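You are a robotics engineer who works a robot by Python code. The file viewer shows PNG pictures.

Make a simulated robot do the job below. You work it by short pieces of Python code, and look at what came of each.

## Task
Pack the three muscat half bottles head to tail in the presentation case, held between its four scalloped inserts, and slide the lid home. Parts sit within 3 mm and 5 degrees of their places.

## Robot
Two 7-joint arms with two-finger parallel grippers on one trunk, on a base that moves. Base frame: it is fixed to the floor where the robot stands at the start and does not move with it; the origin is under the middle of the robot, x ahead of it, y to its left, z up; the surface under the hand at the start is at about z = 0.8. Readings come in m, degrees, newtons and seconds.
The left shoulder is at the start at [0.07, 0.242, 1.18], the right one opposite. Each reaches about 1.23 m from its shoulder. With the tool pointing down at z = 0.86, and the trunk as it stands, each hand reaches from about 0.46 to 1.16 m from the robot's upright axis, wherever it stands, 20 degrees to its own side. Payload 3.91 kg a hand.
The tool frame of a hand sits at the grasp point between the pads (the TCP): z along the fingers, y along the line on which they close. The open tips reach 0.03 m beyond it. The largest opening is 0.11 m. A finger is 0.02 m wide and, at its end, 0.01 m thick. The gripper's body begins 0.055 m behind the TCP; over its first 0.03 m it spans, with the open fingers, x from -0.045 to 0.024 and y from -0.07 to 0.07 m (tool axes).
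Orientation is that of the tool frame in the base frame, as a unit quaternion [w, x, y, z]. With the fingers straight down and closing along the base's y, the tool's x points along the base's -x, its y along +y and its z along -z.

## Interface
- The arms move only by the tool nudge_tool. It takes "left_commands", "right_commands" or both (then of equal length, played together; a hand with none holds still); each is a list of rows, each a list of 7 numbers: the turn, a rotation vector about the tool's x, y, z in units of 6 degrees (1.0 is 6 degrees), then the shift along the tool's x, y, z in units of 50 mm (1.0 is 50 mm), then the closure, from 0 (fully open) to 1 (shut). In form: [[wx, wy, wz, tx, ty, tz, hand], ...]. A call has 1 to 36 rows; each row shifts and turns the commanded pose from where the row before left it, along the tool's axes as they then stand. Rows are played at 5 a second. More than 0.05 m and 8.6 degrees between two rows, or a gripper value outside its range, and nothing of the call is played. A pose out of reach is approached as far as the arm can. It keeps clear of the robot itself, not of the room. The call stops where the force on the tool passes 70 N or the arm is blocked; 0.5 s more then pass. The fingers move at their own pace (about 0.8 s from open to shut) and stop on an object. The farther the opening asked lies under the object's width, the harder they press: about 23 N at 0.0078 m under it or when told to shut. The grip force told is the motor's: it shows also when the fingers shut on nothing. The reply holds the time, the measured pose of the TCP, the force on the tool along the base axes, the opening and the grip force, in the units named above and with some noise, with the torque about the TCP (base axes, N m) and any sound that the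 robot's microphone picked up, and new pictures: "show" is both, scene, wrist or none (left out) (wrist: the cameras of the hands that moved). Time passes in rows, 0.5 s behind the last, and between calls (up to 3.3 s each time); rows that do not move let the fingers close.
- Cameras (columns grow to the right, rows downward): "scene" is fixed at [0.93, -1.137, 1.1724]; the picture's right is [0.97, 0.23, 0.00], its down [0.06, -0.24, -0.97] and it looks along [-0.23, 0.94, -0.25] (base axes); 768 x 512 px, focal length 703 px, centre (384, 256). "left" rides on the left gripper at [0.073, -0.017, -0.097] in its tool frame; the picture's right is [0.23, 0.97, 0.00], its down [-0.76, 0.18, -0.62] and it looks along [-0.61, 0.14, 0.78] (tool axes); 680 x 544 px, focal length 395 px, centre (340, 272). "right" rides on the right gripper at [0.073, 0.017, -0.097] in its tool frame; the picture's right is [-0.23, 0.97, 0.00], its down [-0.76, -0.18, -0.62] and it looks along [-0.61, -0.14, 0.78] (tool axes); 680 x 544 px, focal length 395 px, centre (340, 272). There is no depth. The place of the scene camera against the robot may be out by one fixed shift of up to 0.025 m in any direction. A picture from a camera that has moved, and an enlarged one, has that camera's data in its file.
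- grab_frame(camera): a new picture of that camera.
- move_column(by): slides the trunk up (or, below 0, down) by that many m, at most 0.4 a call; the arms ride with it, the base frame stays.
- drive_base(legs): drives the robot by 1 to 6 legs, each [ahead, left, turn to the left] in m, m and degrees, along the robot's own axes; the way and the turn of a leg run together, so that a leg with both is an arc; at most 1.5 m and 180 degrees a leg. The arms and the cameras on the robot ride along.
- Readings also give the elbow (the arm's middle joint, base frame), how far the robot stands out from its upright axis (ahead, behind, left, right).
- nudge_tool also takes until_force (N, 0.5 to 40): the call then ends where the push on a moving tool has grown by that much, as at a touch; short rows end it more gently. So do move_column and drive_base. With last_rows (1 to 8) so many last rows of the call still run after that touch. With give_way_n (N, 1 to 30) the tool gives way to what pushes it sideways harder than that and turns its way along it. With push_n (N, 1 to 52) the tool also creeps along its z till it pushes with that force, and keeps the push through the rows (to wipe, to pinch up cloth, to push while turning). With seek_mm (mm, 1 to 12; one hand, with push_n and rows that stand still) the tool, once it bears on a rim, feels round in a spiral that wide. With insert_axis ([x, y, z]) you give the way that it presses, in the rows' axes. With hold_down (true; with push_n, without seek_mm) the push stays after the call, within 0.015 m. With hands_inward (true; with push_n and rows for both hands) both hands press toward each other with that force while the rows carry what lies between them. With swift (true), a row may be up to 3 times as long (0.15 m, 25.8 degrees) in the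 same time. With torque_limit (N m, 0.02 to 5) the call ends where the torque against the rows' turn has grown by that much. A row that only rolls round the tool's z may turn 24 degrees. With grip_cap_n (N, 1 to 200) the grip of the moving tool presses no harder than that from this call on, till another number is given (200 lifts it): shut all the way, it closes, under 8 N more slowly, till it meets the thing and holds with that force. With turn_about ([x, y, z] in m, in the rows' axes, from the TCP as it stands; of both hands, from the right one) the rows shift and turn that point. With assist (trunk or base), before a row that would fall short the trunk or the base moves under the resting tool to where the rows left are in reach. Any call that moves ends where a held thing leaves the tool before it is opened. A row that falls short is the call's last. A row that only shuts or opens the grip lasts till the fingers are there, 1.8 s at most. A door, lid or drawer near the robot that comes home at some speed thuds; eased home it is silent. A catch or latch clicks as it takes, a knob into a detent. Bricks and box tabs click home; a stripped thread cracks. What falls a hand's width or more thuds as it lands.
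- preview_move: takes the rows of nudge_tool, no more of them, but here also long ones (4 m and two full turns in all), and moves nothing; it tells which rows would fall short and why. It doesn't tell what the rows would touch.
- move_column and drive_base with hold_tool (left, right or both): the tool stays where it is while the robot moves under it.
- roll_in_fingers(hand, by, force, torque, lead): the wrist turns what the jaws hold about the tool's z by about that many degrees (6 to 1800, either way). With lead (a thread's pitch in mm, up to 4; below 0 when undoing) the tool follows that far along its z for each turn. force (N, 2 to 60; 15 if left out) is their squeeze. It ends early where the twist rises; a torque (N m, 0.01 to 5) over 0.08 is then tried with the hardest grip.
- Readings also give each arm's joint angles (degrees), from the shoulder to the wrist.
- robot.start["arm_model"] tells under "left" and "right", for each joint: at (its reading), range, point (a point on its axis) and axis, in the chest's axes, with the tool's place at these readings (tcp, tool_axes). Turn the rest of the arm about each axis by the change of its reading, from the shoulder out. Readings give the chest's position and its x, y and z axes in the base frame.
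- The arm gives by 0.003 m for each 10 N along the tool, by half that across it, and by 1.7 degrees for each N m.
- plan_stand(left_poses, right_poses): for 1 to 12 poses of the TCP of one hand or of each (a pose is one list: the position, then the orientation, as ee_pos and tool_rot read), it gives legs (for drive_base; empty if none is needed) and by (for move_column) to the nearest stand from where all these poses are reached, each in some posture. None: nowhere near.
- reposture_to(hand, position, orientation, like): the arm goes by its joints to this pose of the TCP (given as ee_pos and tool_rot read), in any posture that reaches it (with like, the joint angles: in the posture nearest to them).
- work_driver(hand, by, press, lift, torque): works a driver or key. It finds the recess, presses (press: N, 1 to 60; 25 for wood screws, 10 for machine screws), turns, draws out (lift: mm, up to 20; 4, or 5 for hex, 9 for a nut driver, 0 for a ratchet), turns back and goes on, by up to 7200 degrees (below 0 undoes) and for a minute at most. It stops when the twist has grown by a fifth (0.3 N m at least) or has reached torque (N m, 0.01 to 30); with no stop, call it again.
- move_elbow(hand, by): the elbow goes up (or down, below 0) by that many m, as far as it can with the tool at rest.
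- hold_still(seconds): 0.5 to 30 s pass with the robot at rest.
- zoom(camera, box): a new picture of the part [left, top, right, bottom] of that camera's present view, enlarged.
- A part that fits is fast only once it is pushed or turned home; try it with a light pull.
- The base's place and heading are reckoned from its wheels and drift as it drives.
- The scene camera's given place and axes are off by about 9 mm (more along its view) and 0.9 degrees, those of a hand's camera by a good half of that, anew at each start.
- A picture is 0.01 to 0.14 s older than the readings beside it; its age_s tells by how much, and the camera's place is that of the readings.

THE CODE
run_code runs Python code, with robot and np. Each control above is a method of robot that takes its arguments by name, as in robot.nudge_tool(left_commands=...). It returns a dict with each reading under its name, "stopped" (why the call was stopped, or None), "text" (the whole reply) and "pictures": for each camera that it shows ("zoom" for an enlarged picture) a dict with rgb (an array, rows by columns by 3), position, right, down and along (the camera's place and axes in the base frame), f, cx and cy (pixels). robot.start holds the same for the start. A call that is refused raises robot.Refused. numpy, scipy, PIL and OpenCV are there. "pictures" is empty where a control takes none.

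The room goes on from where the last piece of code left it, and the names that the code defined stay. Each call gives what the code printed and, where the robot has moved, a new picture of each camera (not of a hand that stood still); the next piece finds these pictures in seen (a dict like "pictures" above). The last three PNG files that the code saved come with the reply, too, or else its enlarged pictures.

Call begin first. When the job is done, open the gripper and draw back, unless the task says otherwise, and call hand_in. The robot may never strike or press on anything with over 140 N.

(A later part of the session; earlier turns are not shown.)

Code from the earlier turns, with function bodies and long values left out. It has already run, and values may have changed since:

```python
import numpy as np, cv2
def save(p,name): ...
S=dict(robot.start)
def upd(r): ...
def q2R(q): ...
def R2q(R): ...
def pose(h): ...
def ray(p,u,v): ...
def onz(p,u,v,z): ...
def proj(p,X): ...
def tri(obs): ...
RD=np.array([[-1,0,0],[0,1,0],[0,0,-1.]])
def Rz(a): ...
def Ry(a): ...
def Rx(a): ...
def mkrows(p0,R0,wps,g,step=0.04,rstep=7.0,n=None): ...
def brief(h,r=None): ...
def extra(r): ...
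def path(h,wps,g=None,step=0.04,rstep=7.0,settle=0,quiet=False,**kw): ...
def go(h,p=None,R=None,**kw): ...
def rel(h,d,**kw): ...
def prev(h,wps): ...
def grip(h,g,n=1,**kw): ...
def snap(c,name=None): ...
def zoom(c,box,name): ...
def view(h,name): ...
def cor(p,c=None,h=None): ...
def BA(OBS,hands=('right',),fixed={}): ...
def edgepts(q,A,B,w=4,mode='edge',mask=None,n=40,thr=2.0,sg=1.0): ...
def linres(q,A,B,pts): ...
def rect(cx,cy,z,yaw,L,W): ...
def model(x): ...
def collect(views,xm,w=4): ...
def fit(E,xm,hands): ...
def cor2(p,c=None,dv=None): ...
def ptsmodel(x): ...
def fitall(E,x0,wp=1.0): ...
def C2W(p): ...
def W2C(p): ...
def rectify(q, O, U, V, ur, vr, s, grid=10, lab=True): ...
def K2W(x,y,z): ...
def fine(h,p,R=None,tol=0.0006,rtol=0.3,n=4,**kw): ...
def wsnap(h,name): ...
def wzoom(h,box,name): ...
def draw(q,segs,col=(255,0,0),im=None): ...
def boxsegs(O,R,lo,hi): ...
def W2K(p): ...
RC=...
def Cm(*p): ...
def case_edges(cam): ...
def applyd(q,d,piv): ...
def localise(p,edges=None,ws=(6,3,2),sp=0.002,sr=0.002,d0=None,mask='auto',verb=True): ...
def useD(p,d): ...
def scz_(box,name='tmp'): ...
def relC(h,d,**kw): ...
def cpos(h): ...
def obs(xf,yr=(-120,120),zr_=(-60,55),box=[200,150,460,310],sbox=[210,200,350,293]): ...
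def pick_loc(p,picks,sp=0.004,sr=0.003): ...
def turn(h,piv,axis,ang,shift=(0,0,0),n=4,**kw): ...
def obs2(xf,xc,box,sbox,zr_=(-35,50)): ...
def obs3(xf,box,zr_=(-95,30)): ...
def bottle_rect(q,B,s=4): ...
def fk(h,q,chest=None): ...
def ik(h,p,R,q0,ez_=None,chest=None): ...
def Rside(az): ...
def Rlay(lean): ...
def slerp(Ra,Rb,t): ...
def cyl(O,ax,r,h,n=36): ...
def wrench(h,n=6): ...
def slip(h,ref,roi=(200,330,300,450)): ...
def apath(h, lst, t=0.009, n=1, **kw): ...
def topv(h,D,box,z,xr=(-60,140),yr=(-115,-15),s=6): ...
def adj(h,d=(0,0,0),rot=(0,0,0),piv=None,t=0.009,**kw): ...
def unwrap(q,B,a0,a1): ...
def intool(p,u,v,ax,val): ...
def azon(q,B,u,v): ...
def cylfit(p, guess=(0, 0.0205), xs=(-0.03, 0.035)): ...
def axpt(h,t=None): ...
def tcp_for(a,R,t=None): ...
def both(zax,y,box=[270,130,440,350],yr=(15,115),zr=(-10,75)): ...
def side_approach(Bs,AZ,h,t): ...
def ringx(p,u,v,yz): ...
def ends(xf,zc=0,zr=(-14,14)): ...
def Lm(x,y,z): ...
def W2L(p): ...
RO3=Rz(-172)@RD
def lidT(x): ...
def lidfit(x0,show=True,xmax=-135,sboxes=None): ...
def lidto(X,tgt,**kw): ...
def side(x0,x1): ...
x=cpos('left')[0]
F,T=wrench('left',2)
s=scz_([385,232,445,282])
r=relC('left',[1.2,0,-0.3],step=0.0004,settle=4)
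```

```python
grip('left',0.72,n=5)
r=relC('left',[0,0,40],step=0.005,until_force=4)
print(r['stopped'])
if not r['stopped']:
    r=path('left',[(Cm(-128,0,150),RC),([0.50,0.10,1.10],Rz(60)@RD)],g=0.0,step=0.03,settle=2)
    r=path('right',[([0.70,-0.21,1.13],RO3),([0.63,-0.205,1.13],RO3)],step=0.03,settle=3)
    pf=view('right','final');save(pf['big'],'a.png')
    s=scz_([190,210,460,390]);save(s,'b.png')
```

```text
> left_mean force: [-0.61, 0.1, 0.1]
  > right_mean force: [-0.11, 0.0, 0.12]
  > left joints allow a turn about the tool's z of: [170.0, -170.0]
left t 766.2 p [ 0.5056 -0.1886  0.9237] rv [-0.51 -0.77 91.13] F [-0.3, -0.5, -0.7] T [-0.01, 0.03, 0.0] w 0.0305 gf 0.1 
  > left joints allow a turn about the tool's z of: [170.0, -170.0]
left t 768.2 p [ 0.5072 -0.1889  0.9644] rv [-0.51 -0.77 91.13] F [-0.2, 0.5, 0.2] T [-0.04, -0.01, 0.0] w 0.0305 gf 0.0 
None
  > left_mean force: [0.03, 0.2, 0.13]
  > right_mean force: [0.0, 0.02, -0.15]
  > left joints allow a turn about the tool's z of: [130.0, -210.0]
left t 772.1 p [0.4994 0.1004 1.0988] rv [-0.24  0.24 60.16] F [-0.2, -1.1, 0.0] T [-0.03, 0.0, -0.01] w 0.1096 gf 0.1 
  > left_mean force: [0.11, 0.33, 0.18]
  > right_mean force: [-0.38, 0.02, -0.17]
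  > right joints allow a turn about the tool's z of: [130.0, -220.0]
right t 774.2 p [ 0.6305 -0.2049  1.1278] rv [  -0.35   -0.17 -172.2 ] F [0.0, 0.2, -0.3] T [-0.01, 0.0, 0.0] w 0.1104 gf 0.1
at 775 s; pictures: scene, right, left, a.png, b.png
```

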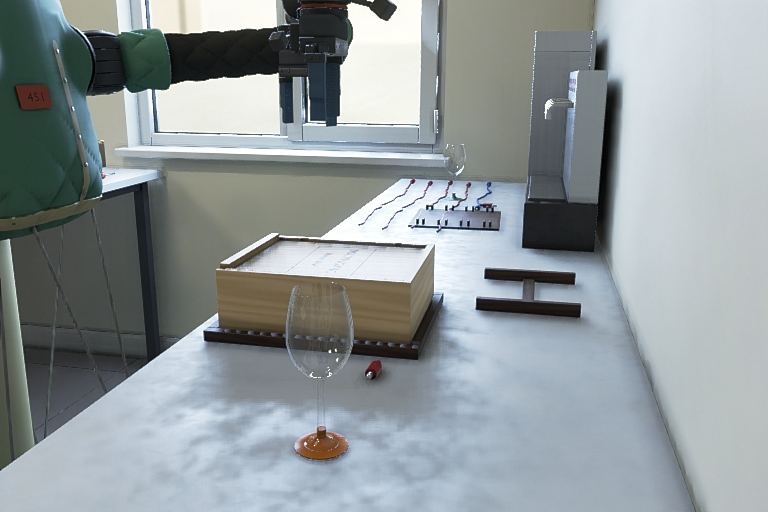

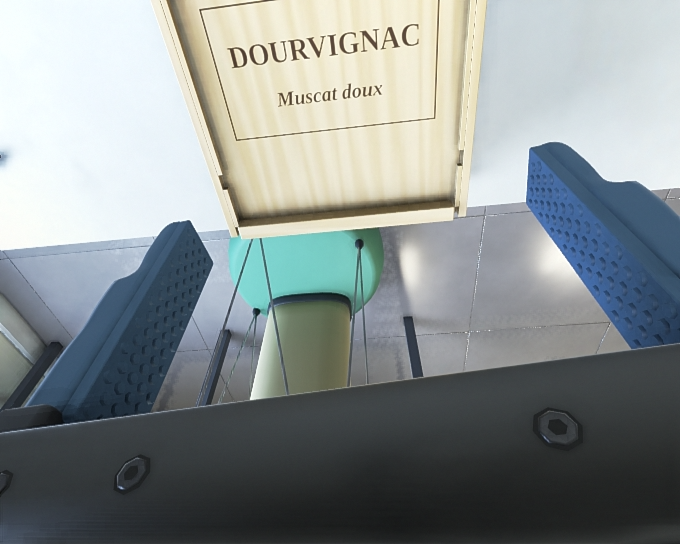

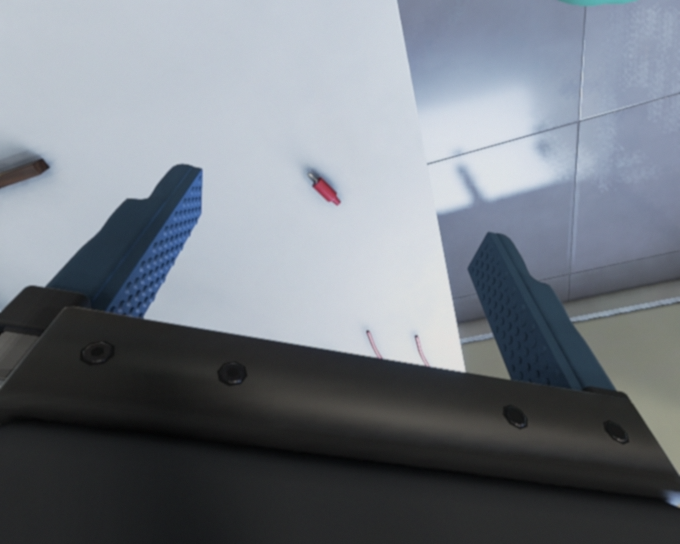

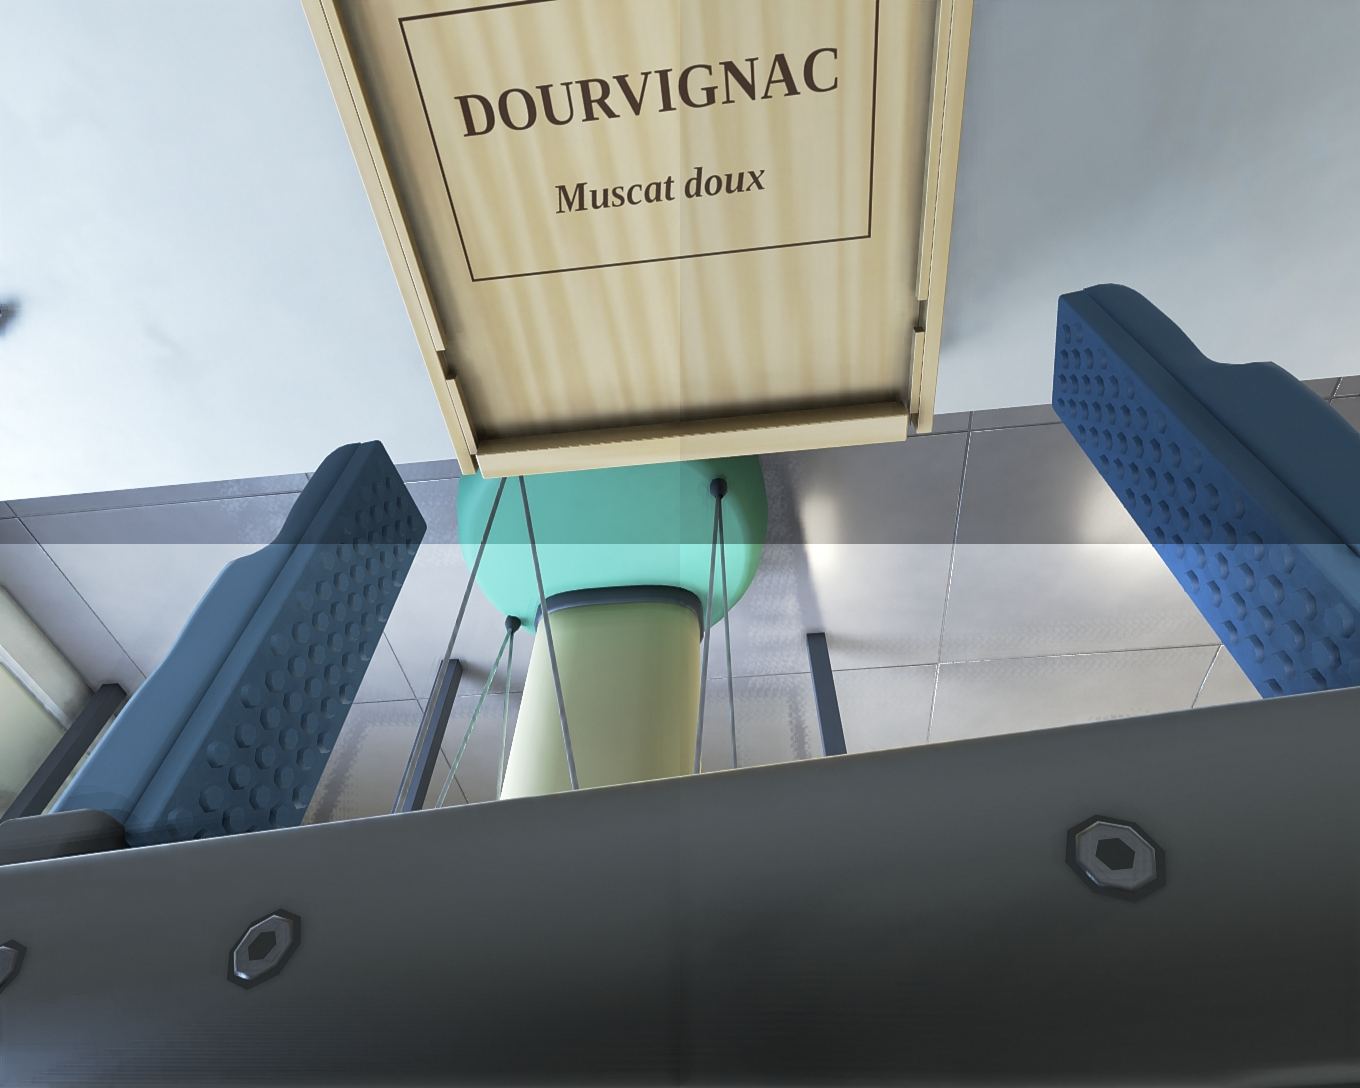

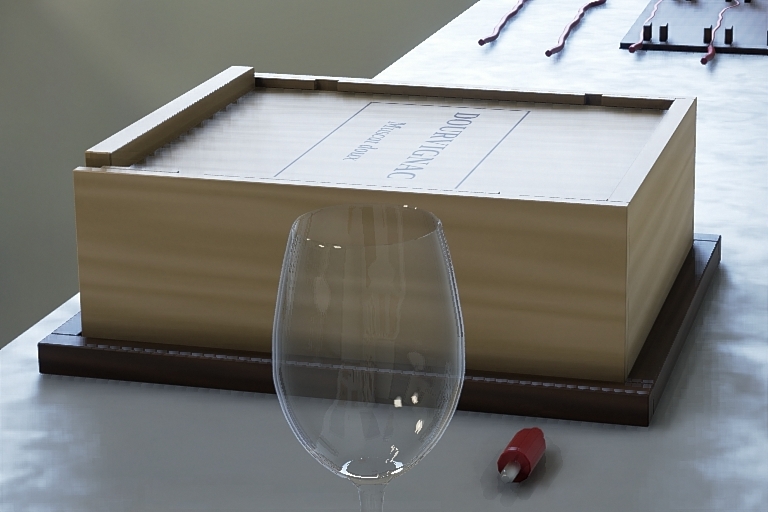

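```python
r=path('left',[([0.52,0.28,1.12],Rz(30)@RD)],step=0.03)
r=path('right',[([0.62,-0.26,1.15],Rz(-100)@RD),([0.60,-0.24,1.12],Rz(-30)@RD),([0.65,-0.21,1.05],Rz(8)@RD)],settle=3)
pf=view('right','final2');save(pf['big'],'a.png')
q=cor(pf['big']);uv=proj(cor(pf),Cm(122,0,-5))
z1=wzoom('right',[uv[0]-200,max(0,uv[1]-60),uv[0]-50,max(0,uv[1]-60)+120],'t1');z2=wzoom('right',[uv[0]+50,max(0,uv[1]-70),uv[0]+200,max(0,uv[1]-70)+120],'t2')
save(np.hstack([z1['rgb'],z2['rgb']]),'b.png')
```

```text
> left joints allow a turn about the tool's z of: [80.0, -260.0]
left t 776.7 p [0.5191 0.282  1.1204] rv [-0.12  0.23 29.8 ] F [0.2, 0.1, -0.5] T [0.02, -0.01, 0.02] w 0.1096 gf 0.1 
  > left_mean force: [0.09, 0.11, 0.02]
  > right_mean force: [0.23, 0.01, -0.11]
  > right joints allow a turn about the tool's z of: [310.0, -40.0]
right t 783.5 p [ 0.6516 -0.2124  1.0504] rv [ 0.   -0.34  8.02] F [-0.2, 0.2, 0.5] T [0.0, 0.01, 0.01] w 0.1104 gf 0.0
at 784 s; pictures: scene, right, left, a.png, b.png
```

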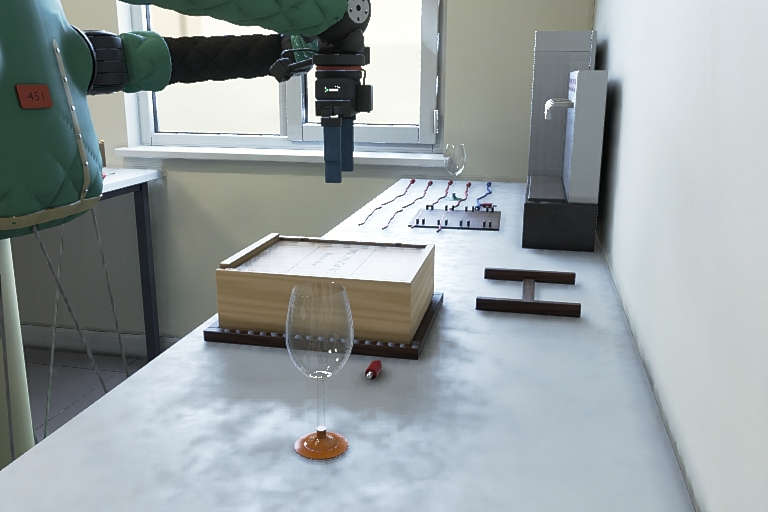

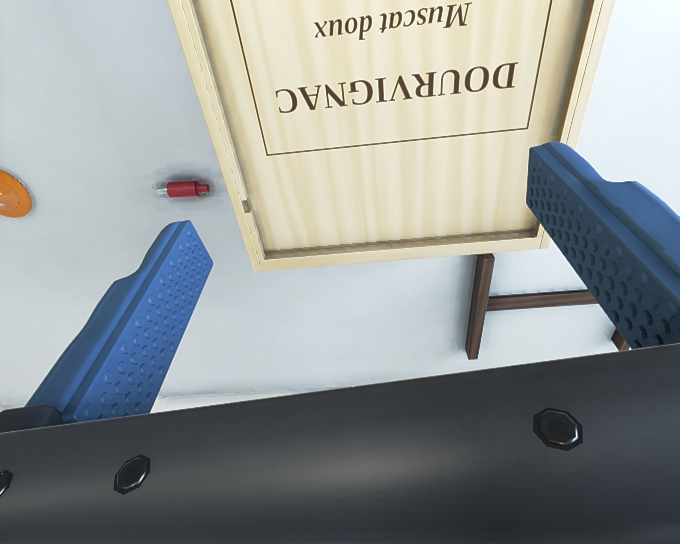

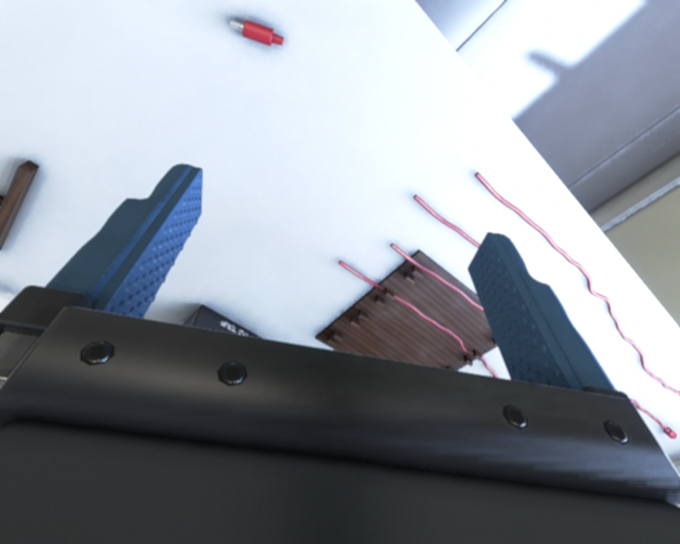

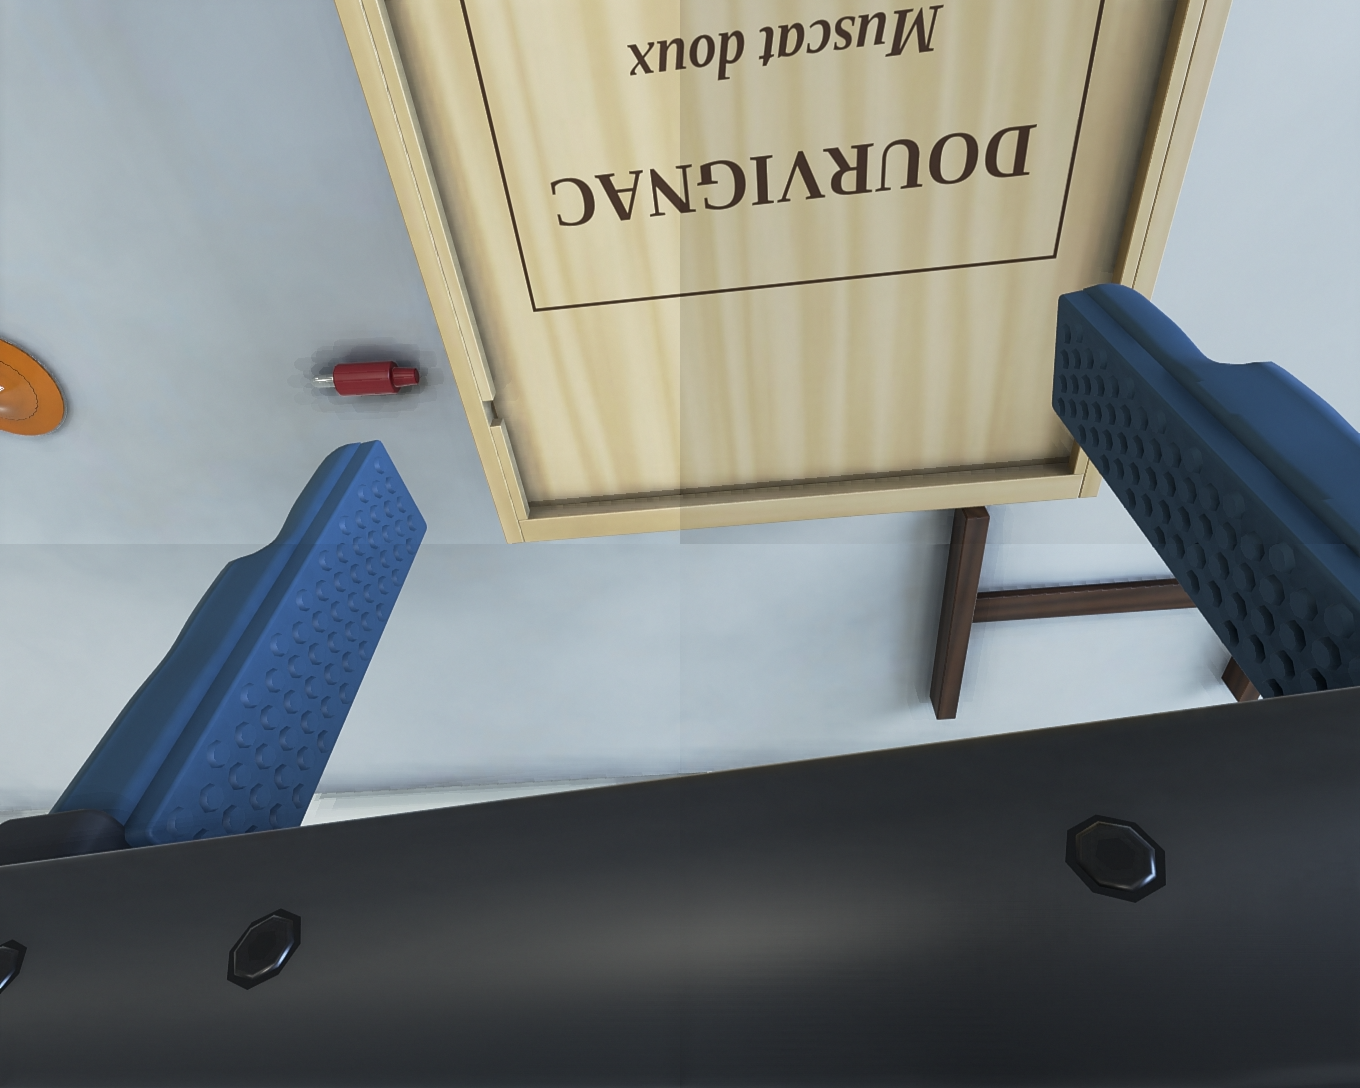

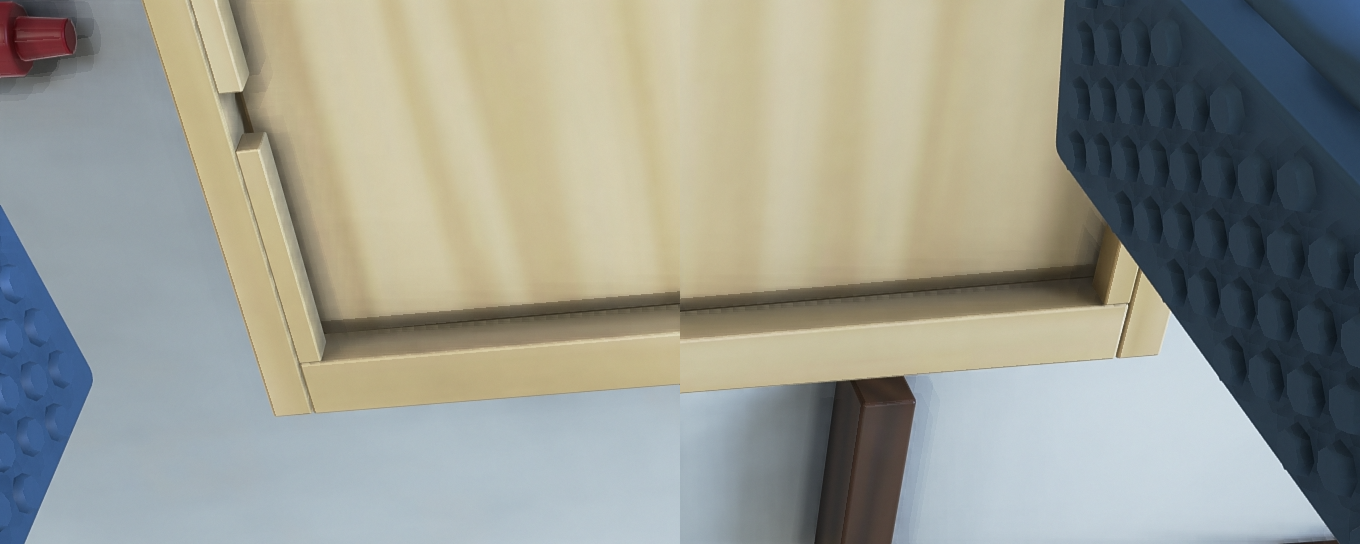

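```python
r=path('right',[([0.56,-0.25,1.14],Rz(0)@RD),([0.46,-0.33,1.15],Rz(0)@RD)],g=0.0,step=0.03,settle=3)
print(pose('left')[0],pose('right')[0],S['left_gripper_width'],S['right_gripper_width'])
```

```text
> left_mean force: [-0.03, -0.1, 0.04]
  > right_mean force: [-0.15, 0.06, -0.09]
  > right joints allow a turn about the tool's z of: [300.0, -50.0]
right t 787.5 p [ 0.4638 -0.3294  1.1505] rv [0.23 0.34 0.23] F [-0.4, 0.1, -0.1] T [0.02, -0.01, -0.02] w 0.1104 gf 0.1 
[0.5202 0.2806 1.1203] [ 0.4638 -0.3294  1.1505] 0.1096 0.1104
at 787 s; pictures: scene, right
```

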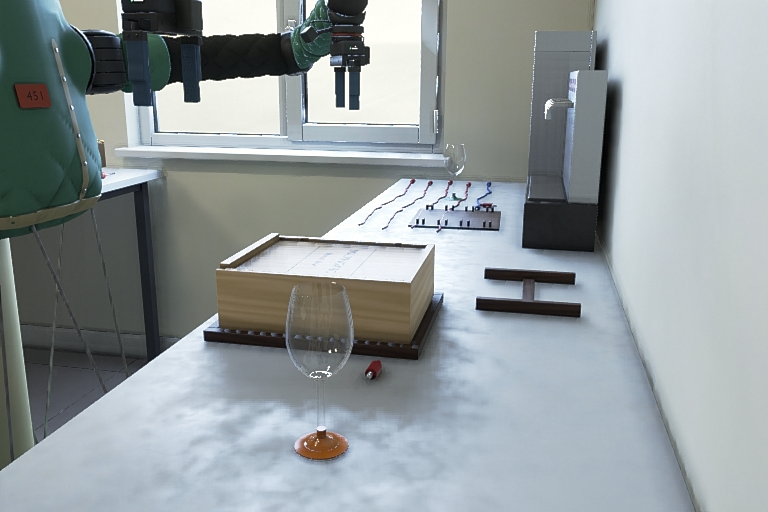

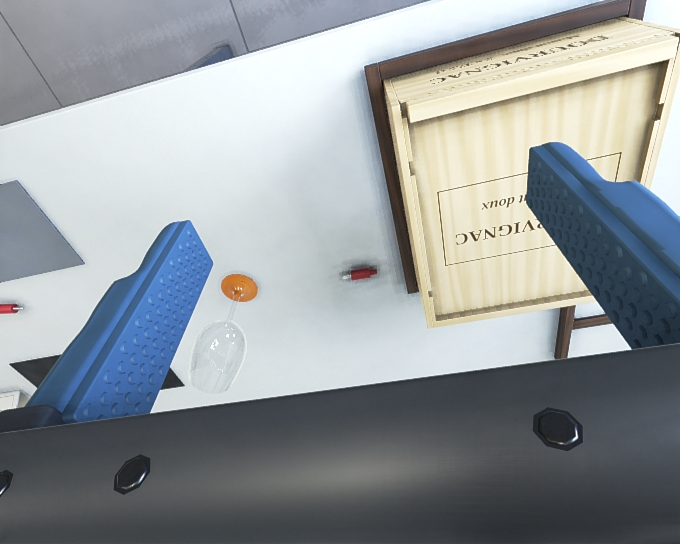

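Request:
hand_in()

```text
Handed in.
```

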